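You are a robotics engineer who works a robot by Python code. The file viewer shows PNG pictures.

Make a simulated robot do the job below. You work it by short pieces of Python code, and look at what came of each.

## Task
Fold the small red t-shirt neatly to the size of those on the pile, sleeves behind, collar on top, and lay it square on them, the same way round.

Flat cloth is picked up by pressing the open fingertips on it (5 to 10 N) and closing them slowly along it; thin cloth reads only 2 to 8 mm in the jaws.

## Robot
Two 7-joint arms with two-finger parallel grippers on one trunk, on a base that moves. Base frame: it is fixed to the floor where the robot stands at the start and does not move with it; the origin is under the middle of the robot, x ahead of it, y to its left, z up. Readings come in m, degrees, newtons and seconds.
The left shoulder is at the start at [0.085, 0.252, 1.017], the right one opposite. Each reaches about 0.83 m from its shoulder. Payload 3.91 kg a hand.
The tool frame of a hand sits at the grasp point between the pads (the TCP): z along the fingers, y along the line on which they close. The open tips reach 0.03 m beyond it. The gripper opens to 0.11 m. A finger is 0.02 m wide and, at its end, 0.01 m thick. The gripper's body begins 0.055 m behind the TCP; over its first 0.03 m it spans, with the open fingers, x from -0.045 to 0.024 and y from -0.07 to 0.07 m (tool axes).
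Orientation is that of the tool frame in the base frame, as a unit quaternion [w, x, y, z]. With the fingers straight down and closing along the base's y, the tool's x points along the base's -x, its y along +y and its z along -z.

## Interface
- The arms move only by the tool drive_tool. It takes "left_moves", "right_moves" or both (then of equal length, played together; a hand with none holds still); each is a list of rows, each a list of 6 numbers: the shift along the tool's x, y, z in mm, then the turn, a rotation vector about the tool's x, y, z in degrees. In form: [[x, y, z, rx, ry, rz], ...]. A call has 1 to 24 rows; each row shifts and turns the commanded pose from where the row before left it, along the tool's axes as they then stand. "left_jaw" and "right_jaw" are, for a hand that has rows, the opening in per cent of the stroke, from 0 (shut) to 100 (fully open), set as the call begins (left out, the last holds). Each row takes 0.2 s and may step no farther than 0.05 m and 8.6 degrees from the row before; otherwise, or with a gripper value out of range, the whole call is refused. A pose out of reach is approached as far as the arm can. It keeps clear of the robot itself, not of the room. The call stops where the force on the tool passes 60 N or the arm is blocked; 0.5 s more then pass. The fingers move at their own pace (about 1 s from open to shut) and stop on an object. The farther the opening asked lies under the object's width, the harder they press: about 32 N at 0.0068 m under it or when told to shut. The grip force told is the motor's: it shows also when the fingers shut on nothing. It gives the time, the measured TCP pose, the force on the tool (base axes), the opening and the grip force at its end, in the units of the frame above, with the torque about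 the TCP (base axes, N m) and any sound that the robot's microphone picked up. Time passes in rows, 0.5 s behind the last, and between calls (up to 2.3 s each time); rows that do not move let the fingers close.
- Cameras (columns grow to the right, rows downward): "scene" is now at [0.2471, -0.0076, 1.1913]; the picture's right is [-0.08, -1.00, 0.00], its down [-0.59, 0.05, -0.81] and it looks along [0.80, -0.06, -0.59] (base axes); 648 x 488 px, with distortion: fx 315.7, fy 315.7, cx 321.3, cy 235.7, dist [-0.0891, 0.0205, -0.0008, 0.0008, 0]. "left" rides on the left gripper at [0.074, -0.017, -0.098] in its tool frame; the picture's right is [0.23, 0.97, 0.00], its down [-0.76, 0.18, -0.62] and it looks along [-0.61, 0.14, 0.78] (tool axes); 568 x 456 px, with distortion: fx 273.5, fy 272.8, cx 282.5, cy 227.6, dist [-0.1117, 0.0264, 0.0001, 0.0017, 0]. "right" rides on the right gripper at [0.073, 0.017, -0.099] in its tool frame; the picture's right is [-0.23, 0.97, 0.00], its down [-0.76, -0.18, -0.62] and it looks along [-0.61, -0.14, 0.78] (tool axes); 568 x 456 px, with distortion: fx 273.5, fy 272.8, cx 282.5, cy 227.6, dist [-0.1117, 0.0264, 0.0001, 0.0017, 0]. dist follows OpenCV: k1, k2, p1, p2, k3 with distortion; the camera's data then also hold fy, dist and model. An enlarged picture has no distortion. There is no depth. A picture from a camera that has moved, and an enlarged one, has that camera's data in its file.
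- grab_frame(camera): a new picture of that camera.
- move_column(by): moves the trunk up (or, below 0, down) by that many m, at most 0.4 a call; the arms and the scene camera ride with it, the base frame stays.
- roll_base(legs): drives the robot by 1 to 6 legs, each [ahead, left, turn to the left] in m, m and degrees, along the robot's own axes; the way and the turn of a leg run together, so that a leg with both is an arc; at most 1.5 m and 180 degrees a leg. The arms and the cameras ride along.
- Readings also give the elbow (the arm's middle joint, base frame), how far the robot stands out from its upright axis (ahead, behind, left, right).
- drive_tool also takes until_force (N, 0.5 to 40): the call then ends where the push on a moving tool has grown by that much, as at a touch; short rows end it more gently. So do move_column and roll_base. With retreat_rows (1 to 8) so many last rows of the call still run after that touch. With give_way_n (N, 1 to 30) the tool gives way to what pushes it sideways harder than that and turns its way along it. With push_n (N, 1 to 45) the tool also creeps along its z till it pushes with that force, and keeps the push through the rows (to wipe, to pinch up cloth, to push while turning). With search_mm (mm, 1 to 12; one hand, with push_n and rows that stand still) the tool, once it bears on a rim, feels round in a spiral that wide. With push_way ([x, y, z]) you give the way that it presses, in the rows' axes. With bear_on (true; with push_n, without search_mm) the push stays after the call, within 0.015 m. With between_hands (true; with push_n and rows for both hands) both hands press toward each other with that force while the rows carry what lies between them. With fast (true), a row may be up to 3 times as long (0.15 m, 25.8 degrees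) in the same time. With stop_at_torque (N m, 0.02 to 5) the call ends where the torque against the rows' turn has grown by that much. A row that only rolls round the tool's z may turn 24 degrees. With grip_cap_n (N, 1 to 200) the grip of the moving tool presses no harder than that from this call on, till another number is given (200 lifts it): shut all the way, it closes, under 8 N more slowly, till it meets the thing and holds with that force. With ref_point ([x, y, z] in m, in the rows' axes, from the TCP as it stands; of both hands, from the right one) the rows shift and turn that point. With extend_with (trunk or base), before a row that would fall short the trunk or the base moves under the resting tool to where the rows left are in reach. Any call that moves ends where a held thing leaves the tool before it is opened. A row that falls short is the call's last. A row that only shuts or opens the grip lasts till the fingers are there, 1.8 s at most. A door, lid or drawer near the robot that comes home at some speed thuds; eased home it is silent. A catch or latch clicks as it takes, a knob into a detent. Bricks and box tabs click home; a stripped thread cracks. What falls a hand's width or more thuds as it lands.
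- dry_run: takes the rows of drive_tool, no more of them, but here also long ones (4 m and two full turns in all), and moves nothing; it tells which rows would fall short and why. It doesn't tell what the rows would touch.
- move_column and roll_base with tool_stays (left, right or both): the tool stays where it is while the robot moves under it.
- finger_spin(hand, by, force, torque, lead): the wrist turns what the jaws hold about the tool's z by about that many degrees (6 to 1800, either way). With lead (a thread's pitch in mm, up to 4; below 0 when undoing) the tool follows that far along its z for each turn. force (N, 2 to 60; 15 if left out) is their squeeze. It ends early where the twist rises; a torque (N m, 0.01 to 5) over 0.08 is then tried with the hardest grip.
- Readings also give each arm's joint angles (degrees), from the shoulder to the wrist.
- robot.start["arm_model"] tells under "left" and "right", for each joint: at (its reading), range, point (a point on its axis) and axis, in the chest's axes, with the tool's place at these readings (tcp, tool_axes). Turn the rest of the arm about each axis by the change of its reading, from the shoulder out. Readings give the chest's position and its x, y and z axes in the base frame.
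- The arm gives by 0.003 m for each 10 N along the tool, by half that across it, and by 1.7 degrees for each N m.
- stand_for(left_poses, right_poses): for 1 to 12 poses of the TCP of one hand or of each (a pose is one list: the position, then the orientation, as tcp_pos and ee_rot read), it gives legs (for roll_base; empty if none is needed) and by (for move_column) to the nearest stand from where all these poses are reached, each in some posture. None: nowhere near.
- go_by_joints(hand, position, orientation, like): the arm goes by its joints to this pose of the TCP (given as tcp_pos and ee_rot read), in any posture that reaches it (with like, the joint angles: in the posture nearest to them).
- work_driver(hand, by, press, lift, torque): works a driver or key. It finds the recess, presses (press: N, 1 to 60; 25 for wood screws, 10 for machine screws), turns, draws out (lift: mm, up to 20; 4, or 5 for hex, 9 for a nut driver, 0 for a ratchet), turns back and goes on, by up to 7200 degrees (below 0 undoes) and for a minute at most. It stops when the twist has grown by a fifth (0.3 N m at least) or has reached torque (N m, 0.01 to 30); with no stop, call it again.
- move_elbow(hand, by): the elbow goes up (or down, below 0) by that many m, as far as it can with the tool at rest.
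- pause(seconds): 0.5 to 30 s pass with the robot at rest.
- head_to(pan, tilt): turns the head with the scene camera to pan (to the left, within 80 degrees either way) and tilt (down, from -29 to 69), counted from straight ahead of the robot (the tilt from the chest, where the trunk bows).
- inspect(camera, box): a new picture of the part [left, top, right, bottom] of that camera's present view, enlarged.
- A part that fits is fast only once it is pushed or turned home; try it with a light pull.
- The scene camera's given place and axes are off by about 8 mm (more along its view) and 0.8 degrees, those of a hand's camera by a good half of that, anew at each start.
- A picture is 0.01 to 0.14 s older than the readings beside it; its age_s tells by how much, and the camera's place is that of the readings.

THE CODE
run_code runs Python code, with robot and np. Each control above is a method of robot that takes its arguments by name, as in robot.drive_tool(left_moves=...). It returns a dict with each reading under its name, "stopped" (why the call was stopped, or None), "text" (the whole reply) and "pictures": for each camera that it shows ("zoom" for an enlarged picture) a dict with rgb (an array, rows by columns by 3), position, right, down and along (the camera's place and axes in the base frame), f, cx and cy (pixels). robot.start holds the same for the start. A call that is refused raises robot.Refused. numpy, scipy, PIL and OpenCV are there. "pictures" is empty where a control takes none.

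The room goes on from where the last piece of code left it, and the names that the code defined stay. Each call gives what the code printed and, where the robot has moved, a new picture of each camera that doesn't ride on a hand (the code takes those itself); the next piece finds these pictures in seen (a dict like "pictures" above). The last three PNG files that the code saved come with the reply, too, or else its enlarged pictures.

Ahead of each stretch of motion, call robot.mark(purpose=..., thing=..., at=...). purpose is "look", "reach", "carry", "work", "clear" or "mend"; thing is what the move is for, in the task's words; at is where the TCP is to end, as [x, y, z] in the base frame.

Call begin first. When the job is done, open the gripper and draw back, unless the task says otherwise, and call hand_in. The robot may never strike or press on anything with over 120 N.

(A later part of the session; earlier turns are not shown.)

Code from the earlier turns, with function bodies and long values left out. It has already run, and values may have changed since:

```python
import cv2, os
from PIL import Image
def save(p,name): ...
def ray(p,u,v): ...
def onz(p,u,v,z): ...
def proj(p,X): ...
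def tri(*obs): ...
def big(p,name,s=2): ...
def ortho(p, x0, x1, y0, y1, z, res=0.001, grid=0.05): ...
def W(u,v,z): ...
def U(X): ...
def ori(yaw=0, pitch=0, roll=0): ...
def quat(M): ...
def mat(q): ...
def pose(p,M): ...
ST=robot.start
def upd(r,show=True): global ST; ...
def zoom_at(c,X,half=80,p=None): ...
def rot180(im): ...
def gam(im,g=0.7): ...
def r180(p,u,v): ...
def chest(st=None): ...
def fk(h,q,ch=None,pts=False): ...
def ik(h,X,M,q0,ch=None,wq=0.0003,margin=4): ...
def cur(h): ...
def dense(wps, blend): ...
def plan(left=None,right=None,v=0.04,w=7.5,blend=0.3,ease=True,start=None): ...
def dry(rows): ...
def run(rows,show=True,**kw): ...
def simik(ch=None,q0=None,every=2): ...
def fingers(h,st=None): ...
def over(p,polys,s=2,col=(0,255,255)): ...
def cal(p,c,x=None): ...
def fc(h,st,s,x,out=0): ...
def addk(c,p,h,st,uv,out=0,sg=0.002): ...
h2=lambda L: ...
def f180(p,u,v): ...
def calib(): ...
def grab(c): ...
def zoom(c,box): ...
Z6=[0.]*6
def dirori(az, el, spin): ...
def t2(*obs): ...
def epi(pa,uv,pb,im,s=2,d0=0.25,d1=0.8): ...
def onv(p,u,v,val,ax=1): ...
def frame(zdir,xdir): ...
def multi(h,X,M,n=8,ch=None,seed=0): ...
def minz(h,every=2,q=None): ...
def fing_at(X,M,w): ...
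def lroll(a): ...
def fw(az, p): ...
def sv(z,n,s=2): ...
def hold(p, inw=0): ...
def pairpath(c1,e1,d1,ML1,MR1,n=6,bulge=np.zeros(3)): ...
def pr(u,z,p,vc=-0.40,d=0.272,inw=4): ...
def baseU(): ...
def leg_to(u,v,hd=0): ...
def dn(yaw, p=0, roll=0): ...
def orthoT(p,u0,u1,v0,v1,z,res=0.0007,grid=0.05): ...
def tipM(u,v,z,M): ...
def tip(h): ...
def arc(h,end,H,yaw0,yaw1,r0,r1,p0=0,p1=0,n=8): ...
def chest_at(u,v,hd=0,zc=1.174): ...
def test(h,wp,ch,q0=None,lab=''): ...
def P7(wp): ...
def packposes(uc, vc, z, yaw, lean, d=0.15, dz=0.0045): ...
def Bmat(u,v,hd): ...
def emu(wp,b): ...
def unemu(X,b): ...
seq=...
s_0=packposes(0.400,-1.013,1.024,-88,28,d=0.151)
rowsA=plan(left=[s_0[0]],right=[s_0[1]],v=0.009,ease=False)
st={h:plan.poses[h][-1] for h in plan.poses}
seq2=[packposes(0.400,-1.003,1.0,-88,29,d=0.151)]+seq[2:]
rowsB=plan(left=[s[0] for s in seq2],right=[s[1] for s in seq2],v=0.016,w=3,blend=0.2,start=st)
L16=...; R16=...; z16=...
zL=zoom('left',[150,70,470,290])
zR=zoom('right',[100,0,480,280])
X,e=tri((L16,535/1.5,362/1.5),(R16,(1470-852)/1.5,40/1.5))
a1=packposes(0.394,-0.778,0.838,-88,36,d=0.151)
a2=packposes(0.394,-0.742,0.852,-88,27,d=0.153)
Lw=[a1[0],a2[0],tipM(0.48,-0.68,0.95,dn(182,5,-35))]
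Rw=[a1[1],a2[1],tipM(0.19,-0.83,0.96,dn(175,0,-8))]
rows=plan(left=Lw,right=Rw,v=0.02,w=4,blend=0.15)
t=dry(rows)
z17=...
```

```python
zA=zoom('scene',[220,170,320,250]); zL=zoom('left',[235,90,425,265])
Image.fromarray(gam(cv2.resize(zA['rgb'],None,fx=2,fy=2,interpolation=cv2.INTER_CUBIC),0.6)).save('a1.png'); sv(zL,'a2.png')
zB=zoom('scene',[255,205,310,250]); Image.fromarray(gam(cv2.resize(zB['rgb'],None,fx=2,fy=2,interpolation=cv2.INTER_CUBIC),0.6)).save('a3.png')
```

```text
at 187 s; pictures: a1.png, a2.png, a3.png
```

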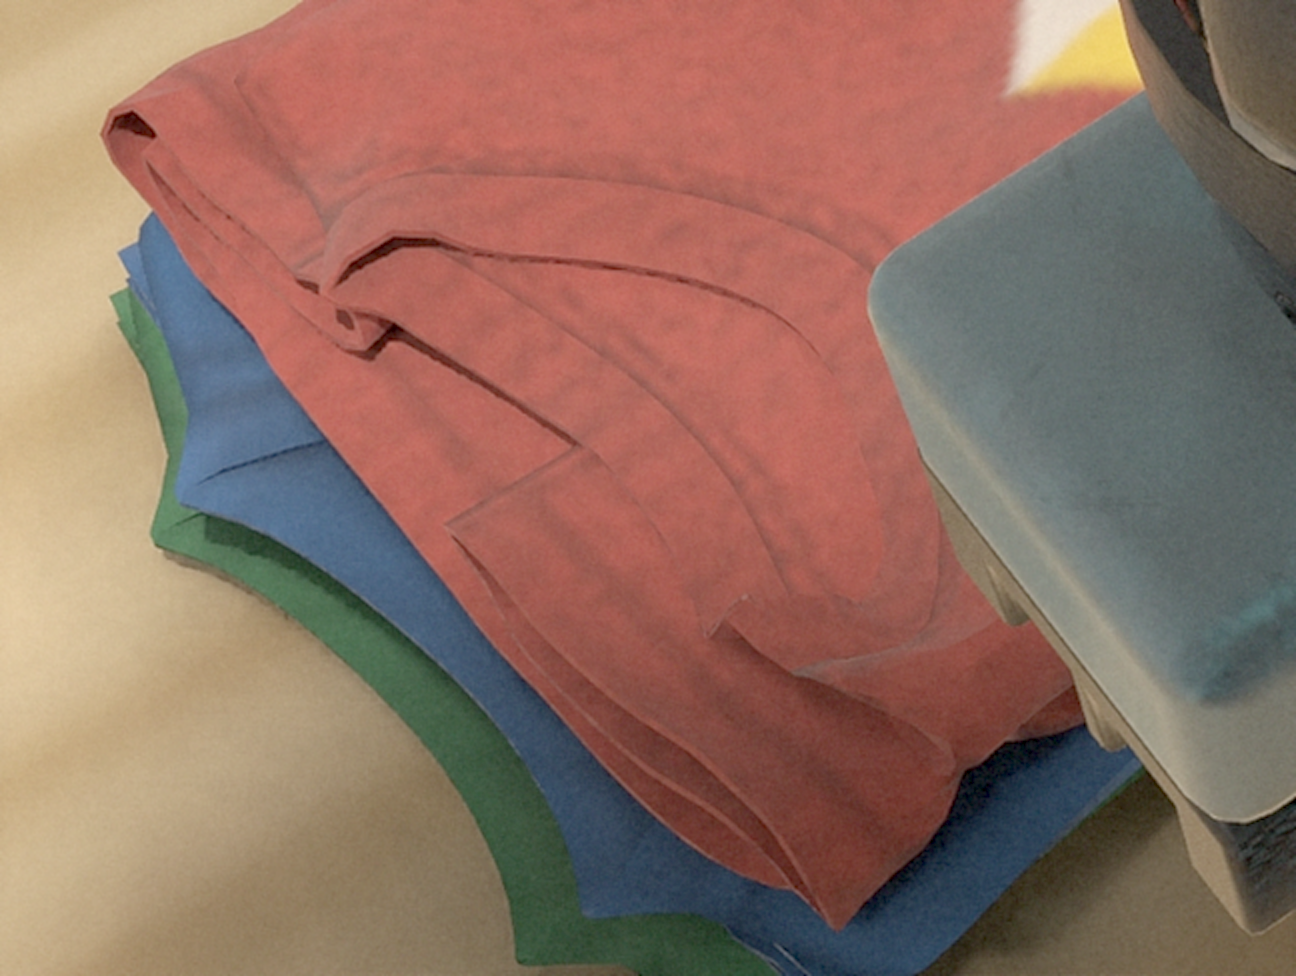

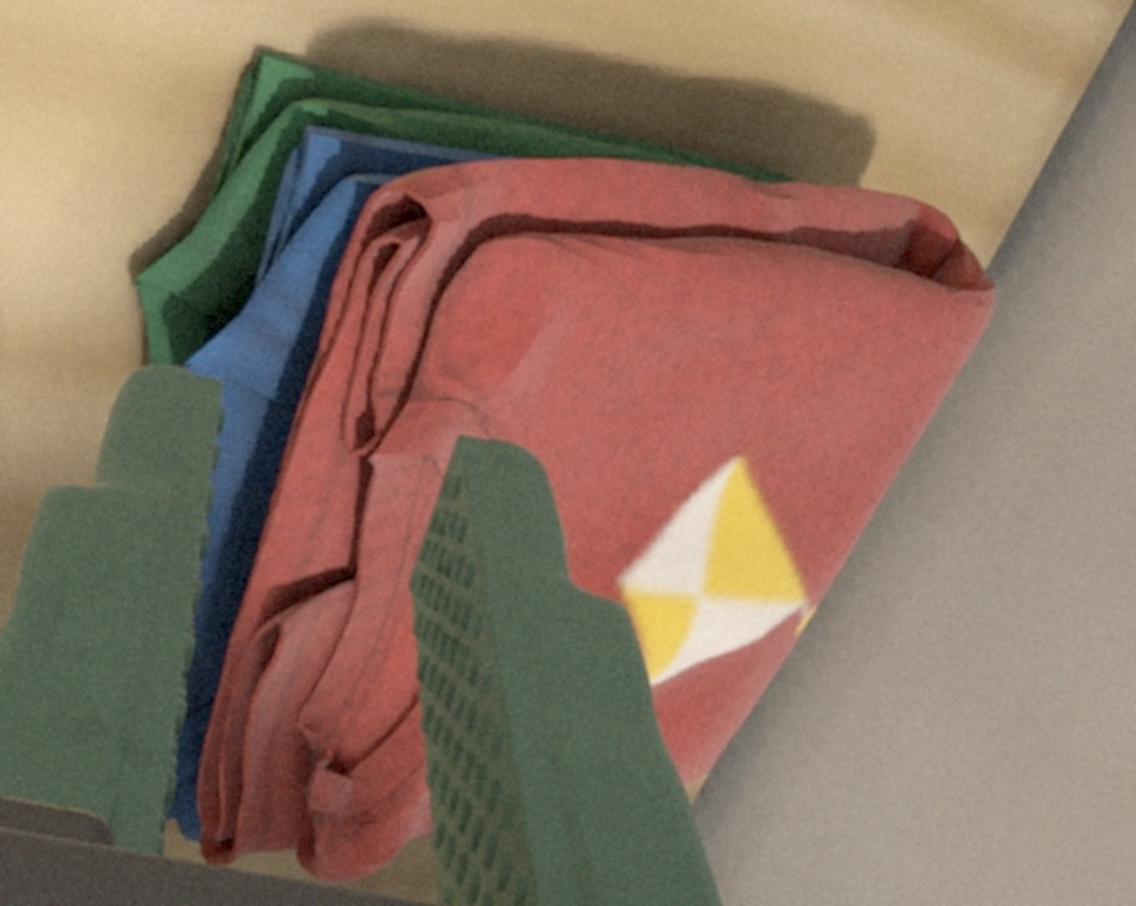

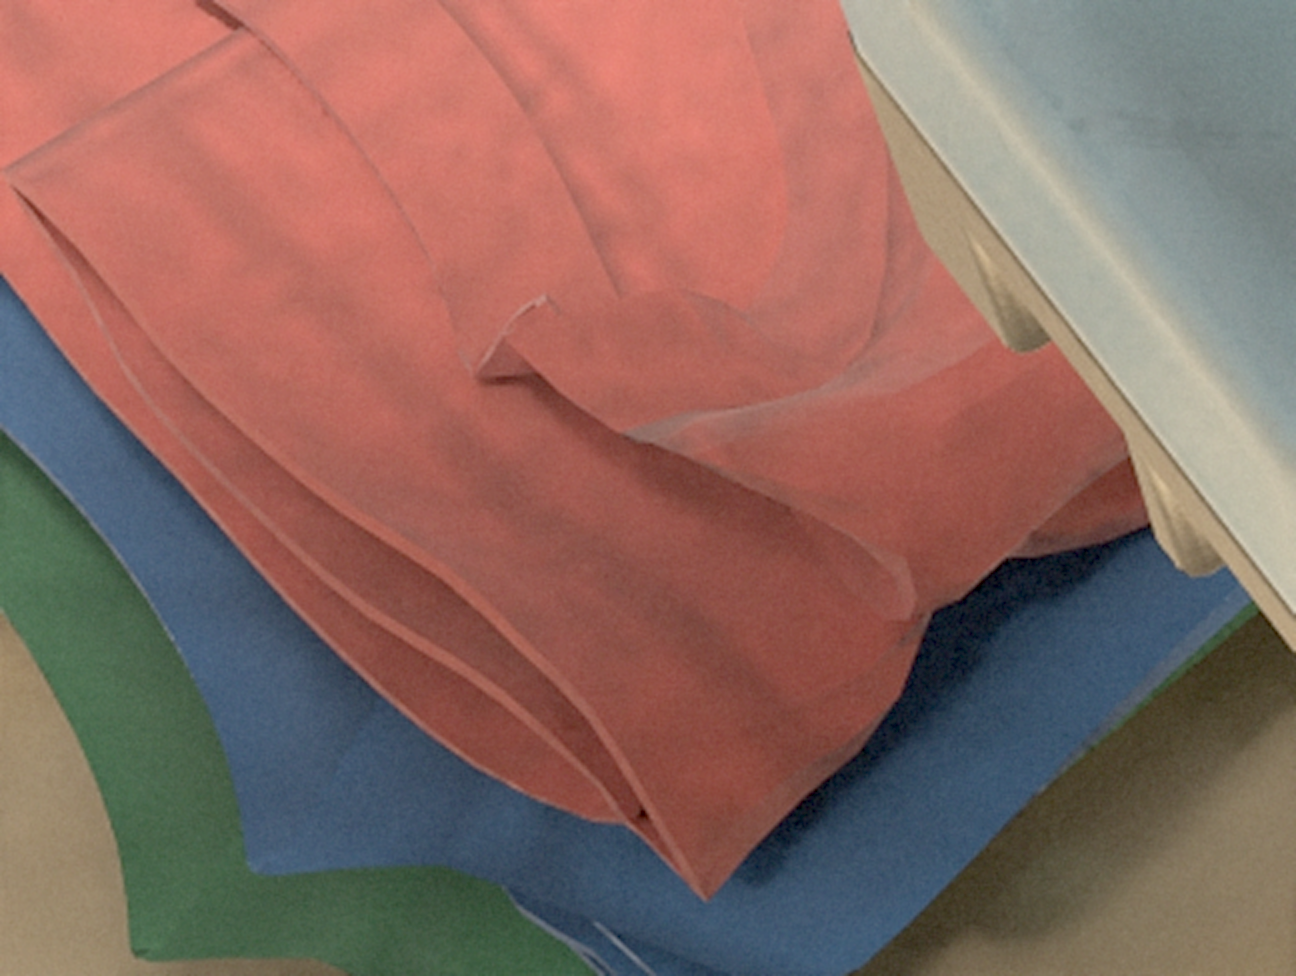

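```python
for n,a,b in (('kite top',(1003,95),(620,582)),('far collar tip',(325,293),(367,455)),('far collar base',(330,225),(412,398)),('near collar tip',(712,632),(305,728)),('hem near corner',(835,928),(215,862)),('hem far corner',(118,112),(418,200)),('flap corner',(447,525),(260,628)),('blue far tip',(180,497),(187,365)),('green far tip',(153,540),(140,280)),('near sh',(950,770),(320,872)),('blue hem corner',(120,250),(308,128))):
    print(n,t2((zA,*a),(zL,*b)))
print(t2((z17,655,262),(zL,740,457)))
```

```text
kite top (array([ 0.3884, -0.8871,  0.8549]), [0.0009, 0.0009])
far collar tip (array([ 0.4279, -0.7849,  0.8485]), [0.0004, 0.0004])
far collar base (array([ 0.4406, -0.7938,  0.8467]), [0.0002, 0.0002])
near collar tip (array([ 0.3444, -0.7977,  0.8423]), [0.0015, 0.0015])
hem near corner (array([ 0.2959, -0.7843,  0.8374]), [0.0027, 0.0027])
hem far corner (array([ 0.4824, -0.7802,  0.8451]), [0.0006, 0.0006])
flap corner (array([ 0.3812, -0.7745,  0.8449]), [0.0021, 0.0021])
blue far tip (array([ 0.434 , -0.7539,  0.8171]), [0.0004, 0.0004])
green far tip (array([ 0.4448, -0.75  ,  0.7974]), [0.001, 0.001])
near sh (array([ 0.2986, -0.8087,  0.853 ]), [0.0034, 0.0034])
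blue hem corner (array([ 0.4853, -0.773 ,  0.8139]), [0.0, 0.0])
(array([ 0.4255, -0.9192,  0.8533]), [0.0006, 0.0006])
at 187 s; pictures: none, as the robot has not moved
```

```python
Rw=[tipM(0.40,-0.90,1.12,dn(172,22,-5))]
rows=plan(right=Rw,v=0.035); t=dry(rows); simik()
if 'every row' in t:
    robot.mark(purpose='clear',thing='folded small red t-shirt',at=list(Rw[-1][0]))
    r=run(rows); print(U(ST['right_elbow']))
    z18=zoom('scene',[210,110,410,260]); sv(z18,'a1.png'); R18=grab('right'); zR=zoom_at('right',W(0.39,-0.885,0.85),110,R18); sv(zR,'a2.png')
    Image.fromarray(np.hstack([orthoT(p,0.26,0.54,-1.06,-0.72,0.85,0.0005,0.02) for p in (z18,R18)])).save('a3.png')
```

```text
9 rows: every row is in reach
right q [126.   7. -80.  73. -96.  87.  34.] worst [0.    0.001] elbow [ 0.0438 -0.9996  1.2423]
t=190.2 stopped=None
 left U=[ 0.4777 -0.6637  0.9733] F=[-0.2, -0.1, -0.5] w=0.0246 g=0.1 q=[84.2, 68.7, -61.7, 119.0, -102.6, 60.2, 91.5]
 right U=[ 0.3898 -0.896   1.1473] F=[0.1, -0.6, -0.1] w=0.0246 g=0.0 q=[125.8, 6.0, -79.0, 72.4, -96.7, 88.2, 34.2]
["right joints allow a turn about the tool's z of: [140.0, -200.0]"]
[ 0.0463 -0.9969  1.2391]
at 190 s; pictures: scene, a1.png, a2.png, a3.png
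```

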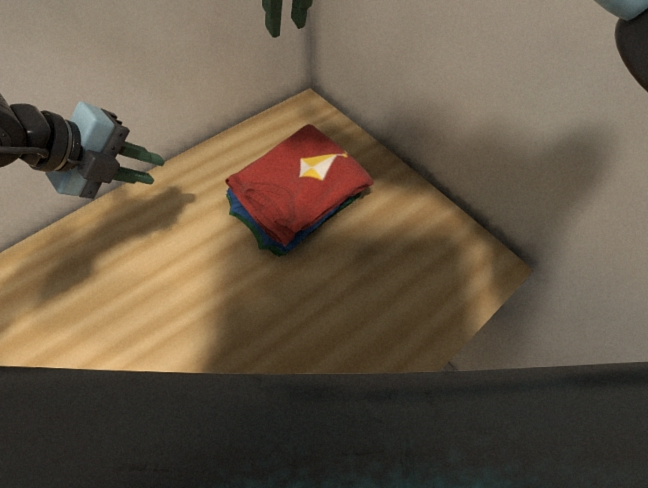

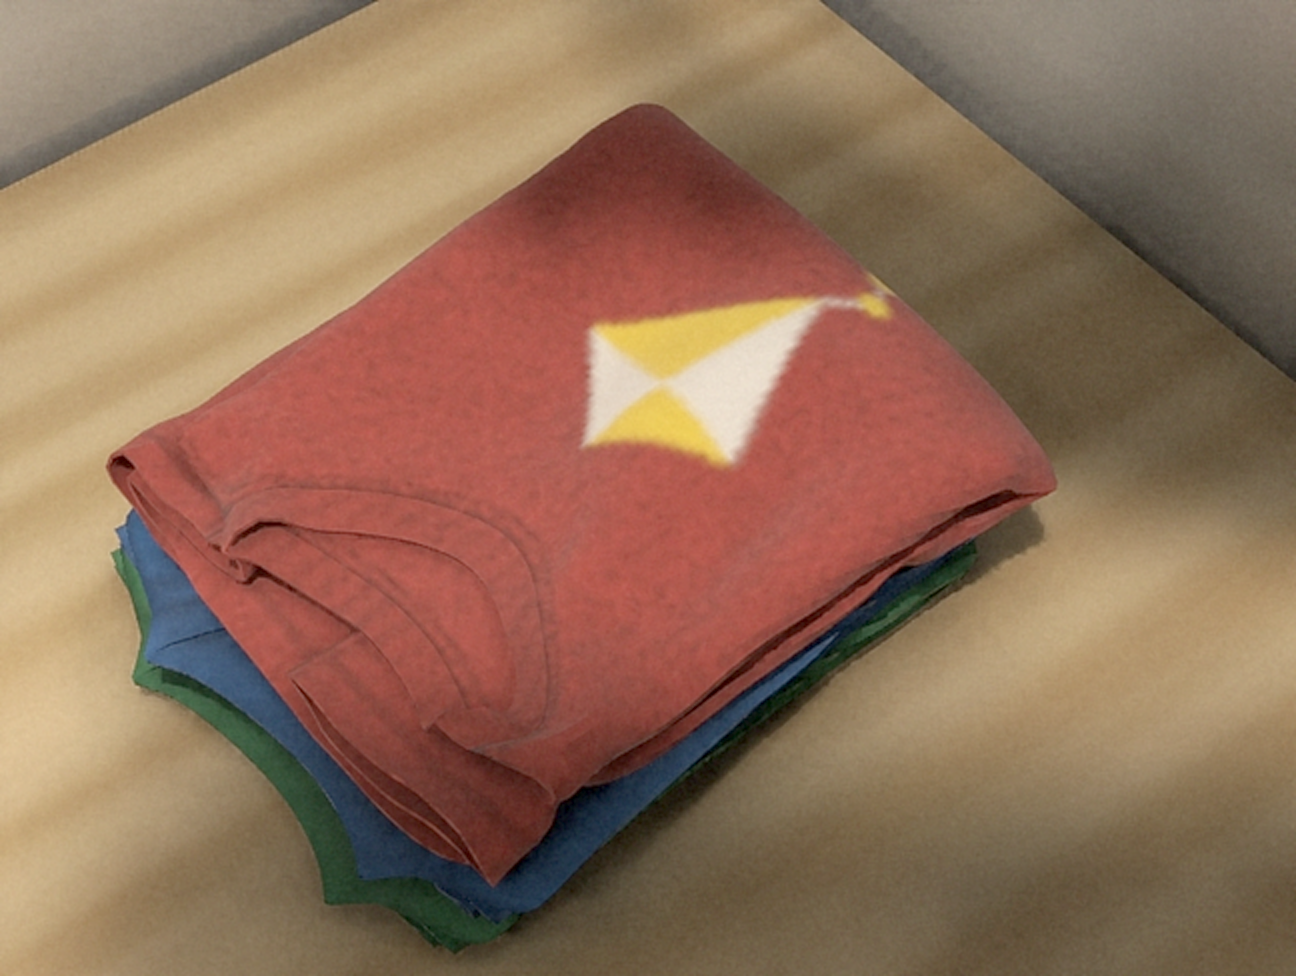

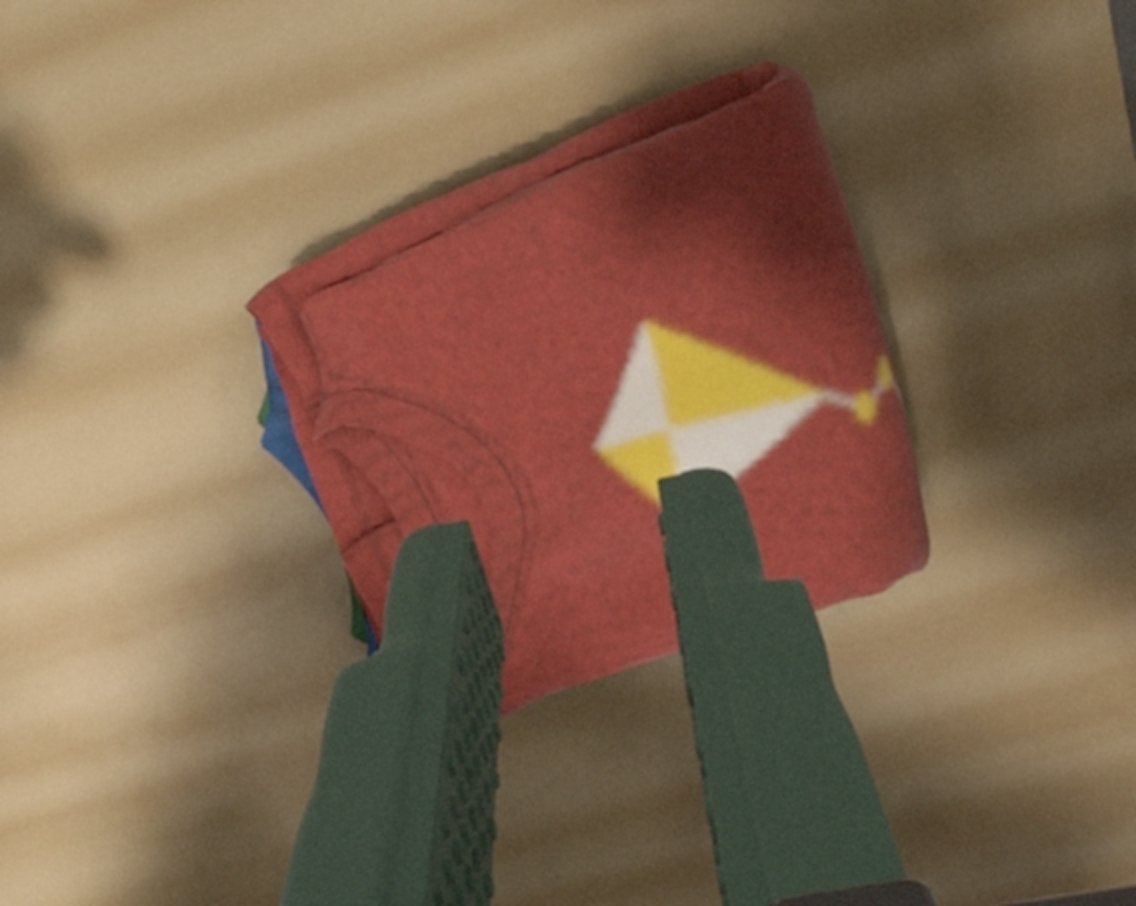

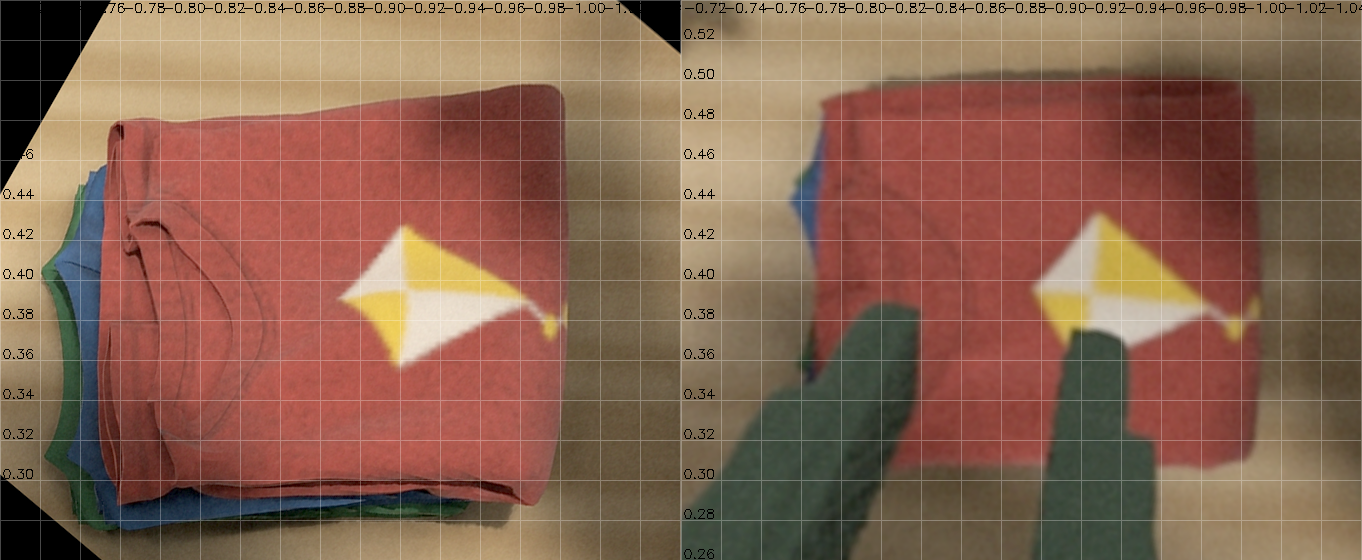

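```python
import inspect as _i
from PIL import Image
r=robot.grab_frame(camera="scene"); Image.fromarray(r["pictures"]["scene"]["rgb"]).save("fin_scene.png")
r2=robot.grab_frame(camera="right"); Image.fromarray(r2["pictures"]["right"]["rgb"]).save("fin_right.png")
r3=robot.grab_frame(camera="left"); Image.fromarray(r3["pictures"]["left"]["rgb"]).save("fin_left.png")
print(r["text"])
print(ST.keys())
```

```text
taken
dict_keys(['stopped', 'text', 'time_s', 'left_tcp_pos', 'left_ee_rot', 'left_ft_force', 'left_wrist_torque', 'left_gripper_width', 'left_grip_force', 'left_joint angles', 'left_elbow', 'right_tcp_pos', 'right_ee_rot', 'right_ft_force', 'right_wrist_torque', 'right_gripper_width', 'right_grip_force', 'right_joint angles', 'right_elbow', "right joints allow a turn about the tool's z of", 'trunk travel left (down, up)', 'robot x, y, heading', 'stands out', 'chest position', 'chest axes', 'head pan, tilt', 'pictures'])
at 190 s; pictures: fin_scene.png, fin_right.png, fin_left.png
```

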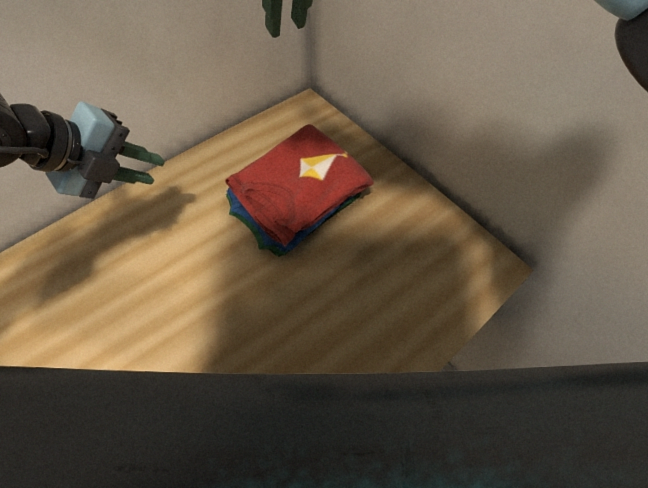

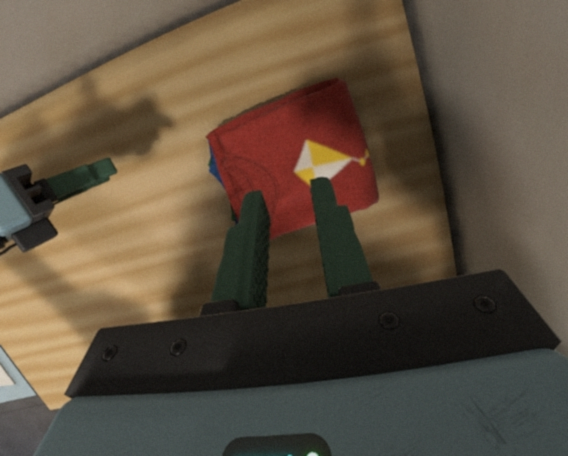

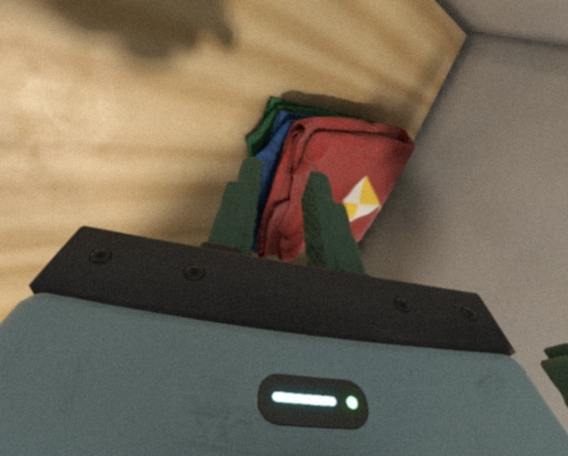

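```python
z=robot.inspect(camera="scene",box=[205,105,395,265]); Image.fromarray(z["pictures"]["zoom"]["rgb"]).save("fin_z1.png")
z=robot.inspect(camera="left",box=[220,80,440,270]); Image.fromarray(z["pictures"]["zoom"]["rgb"]).save("fin_z2.png")
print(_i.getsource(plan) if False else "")
print(tip('left'), tip('right'))
for h in('left','right'):
    print(h, ST[h+'_tcp_pos'], ST[h+'_ee_rot'], U(np.array(ST[h+'_tcp_pos'])), U(np.array(ST[h+'_elbow'])))
```

```text
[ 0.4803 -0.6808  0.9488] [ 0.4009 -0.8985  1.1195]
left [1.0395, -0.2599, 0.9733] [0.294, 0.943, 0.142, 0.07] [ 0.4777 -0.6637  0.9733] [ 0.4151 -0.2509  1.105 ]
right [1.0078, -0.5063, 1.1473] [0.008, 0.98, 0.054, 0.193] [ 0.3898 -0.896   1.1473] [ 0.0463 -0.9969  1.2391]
at 190 s; pictures: fin_z1.png, fin_z2.png
```

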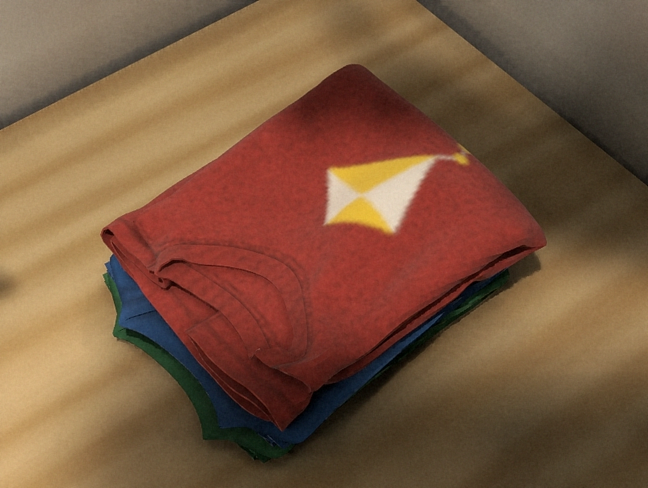

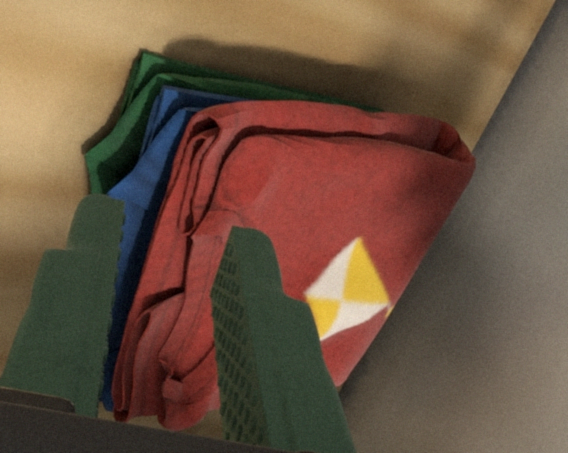

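```python
L=[[0,0,-d,0,0,0] for d in (8,16,20,16,8)]
R=[[0,0,-d,0,0,0] for d in (2,4,5,4,2)]
d=robot.dry_run(left_moves=L,right_moves=R); print(d["text"])
```

```text
every row is in reach
at 190 s; pictures: scene
```

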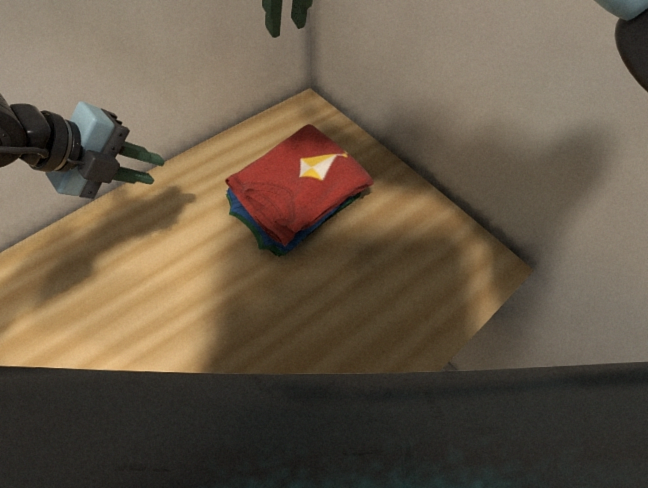

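```python
from scipy.spatial.transform import Rotation as _R
q=ST['left_ee_rot']; Ml=_R.from_quat([q[1],q[2],q[3],q[0]]).as_matrix()
end=(np.array(ST['left_tcp_pos'])-0.068*Ml[:,2]).round(3).tolist()
robot.mark(purpose="clear",thing="small red t-shirt",at=end)
r=robot.drive_tool(left_moves=L,right_moves=R,left_jaw=100,right_jaw=100)
print(r["stopped"]); 
for h in('left','right'):
    print(h, U(np.array(r[h+'_tcp_pos'])), U(np.array(r[h+'_elbow'])), r[h+'_gripper_width'], r[h+'_ft_force'])
print(r["text"][-400:])
```

```text
None
left [ 0.4719 -0.6245  1.0291] [ 0.4007 -0.2167  1.1331] 0.1101 [-0.3, -0.2, -0.3]
right [ 0.3838 -0.8953  1.1628] [ 0.044  -0.9985  1.2472] 0.1098 [0.5, -0.5, -0.5]
 a turn about the tool's z of: [260.0, -80.0]
right joints allow a turn about the tool's z of: [140.0, -200.0]
trunk travel left (down, up): [-0.427, 0.088]
robot x, y, heading: [0.4705, -0.2827, -26.2]
stands out: [0.62, 0.28, 0.64, 0.33]
chest position: [0.5028, -0.3011, 1.1731]
chest axes: [[0.8195, -0.4043, -0.4061], [0.4425, 0.8968, 0.0], [0.3642, -0.1797, 0.9138]]
head pan, tilt: [0.1, 60.1]
at 192 s; pictures: scene
```

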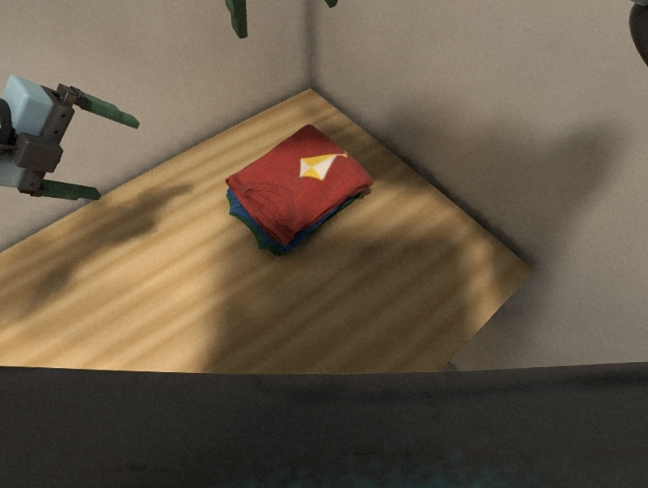

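Request:
hand_in()

```text
Handed in.
```

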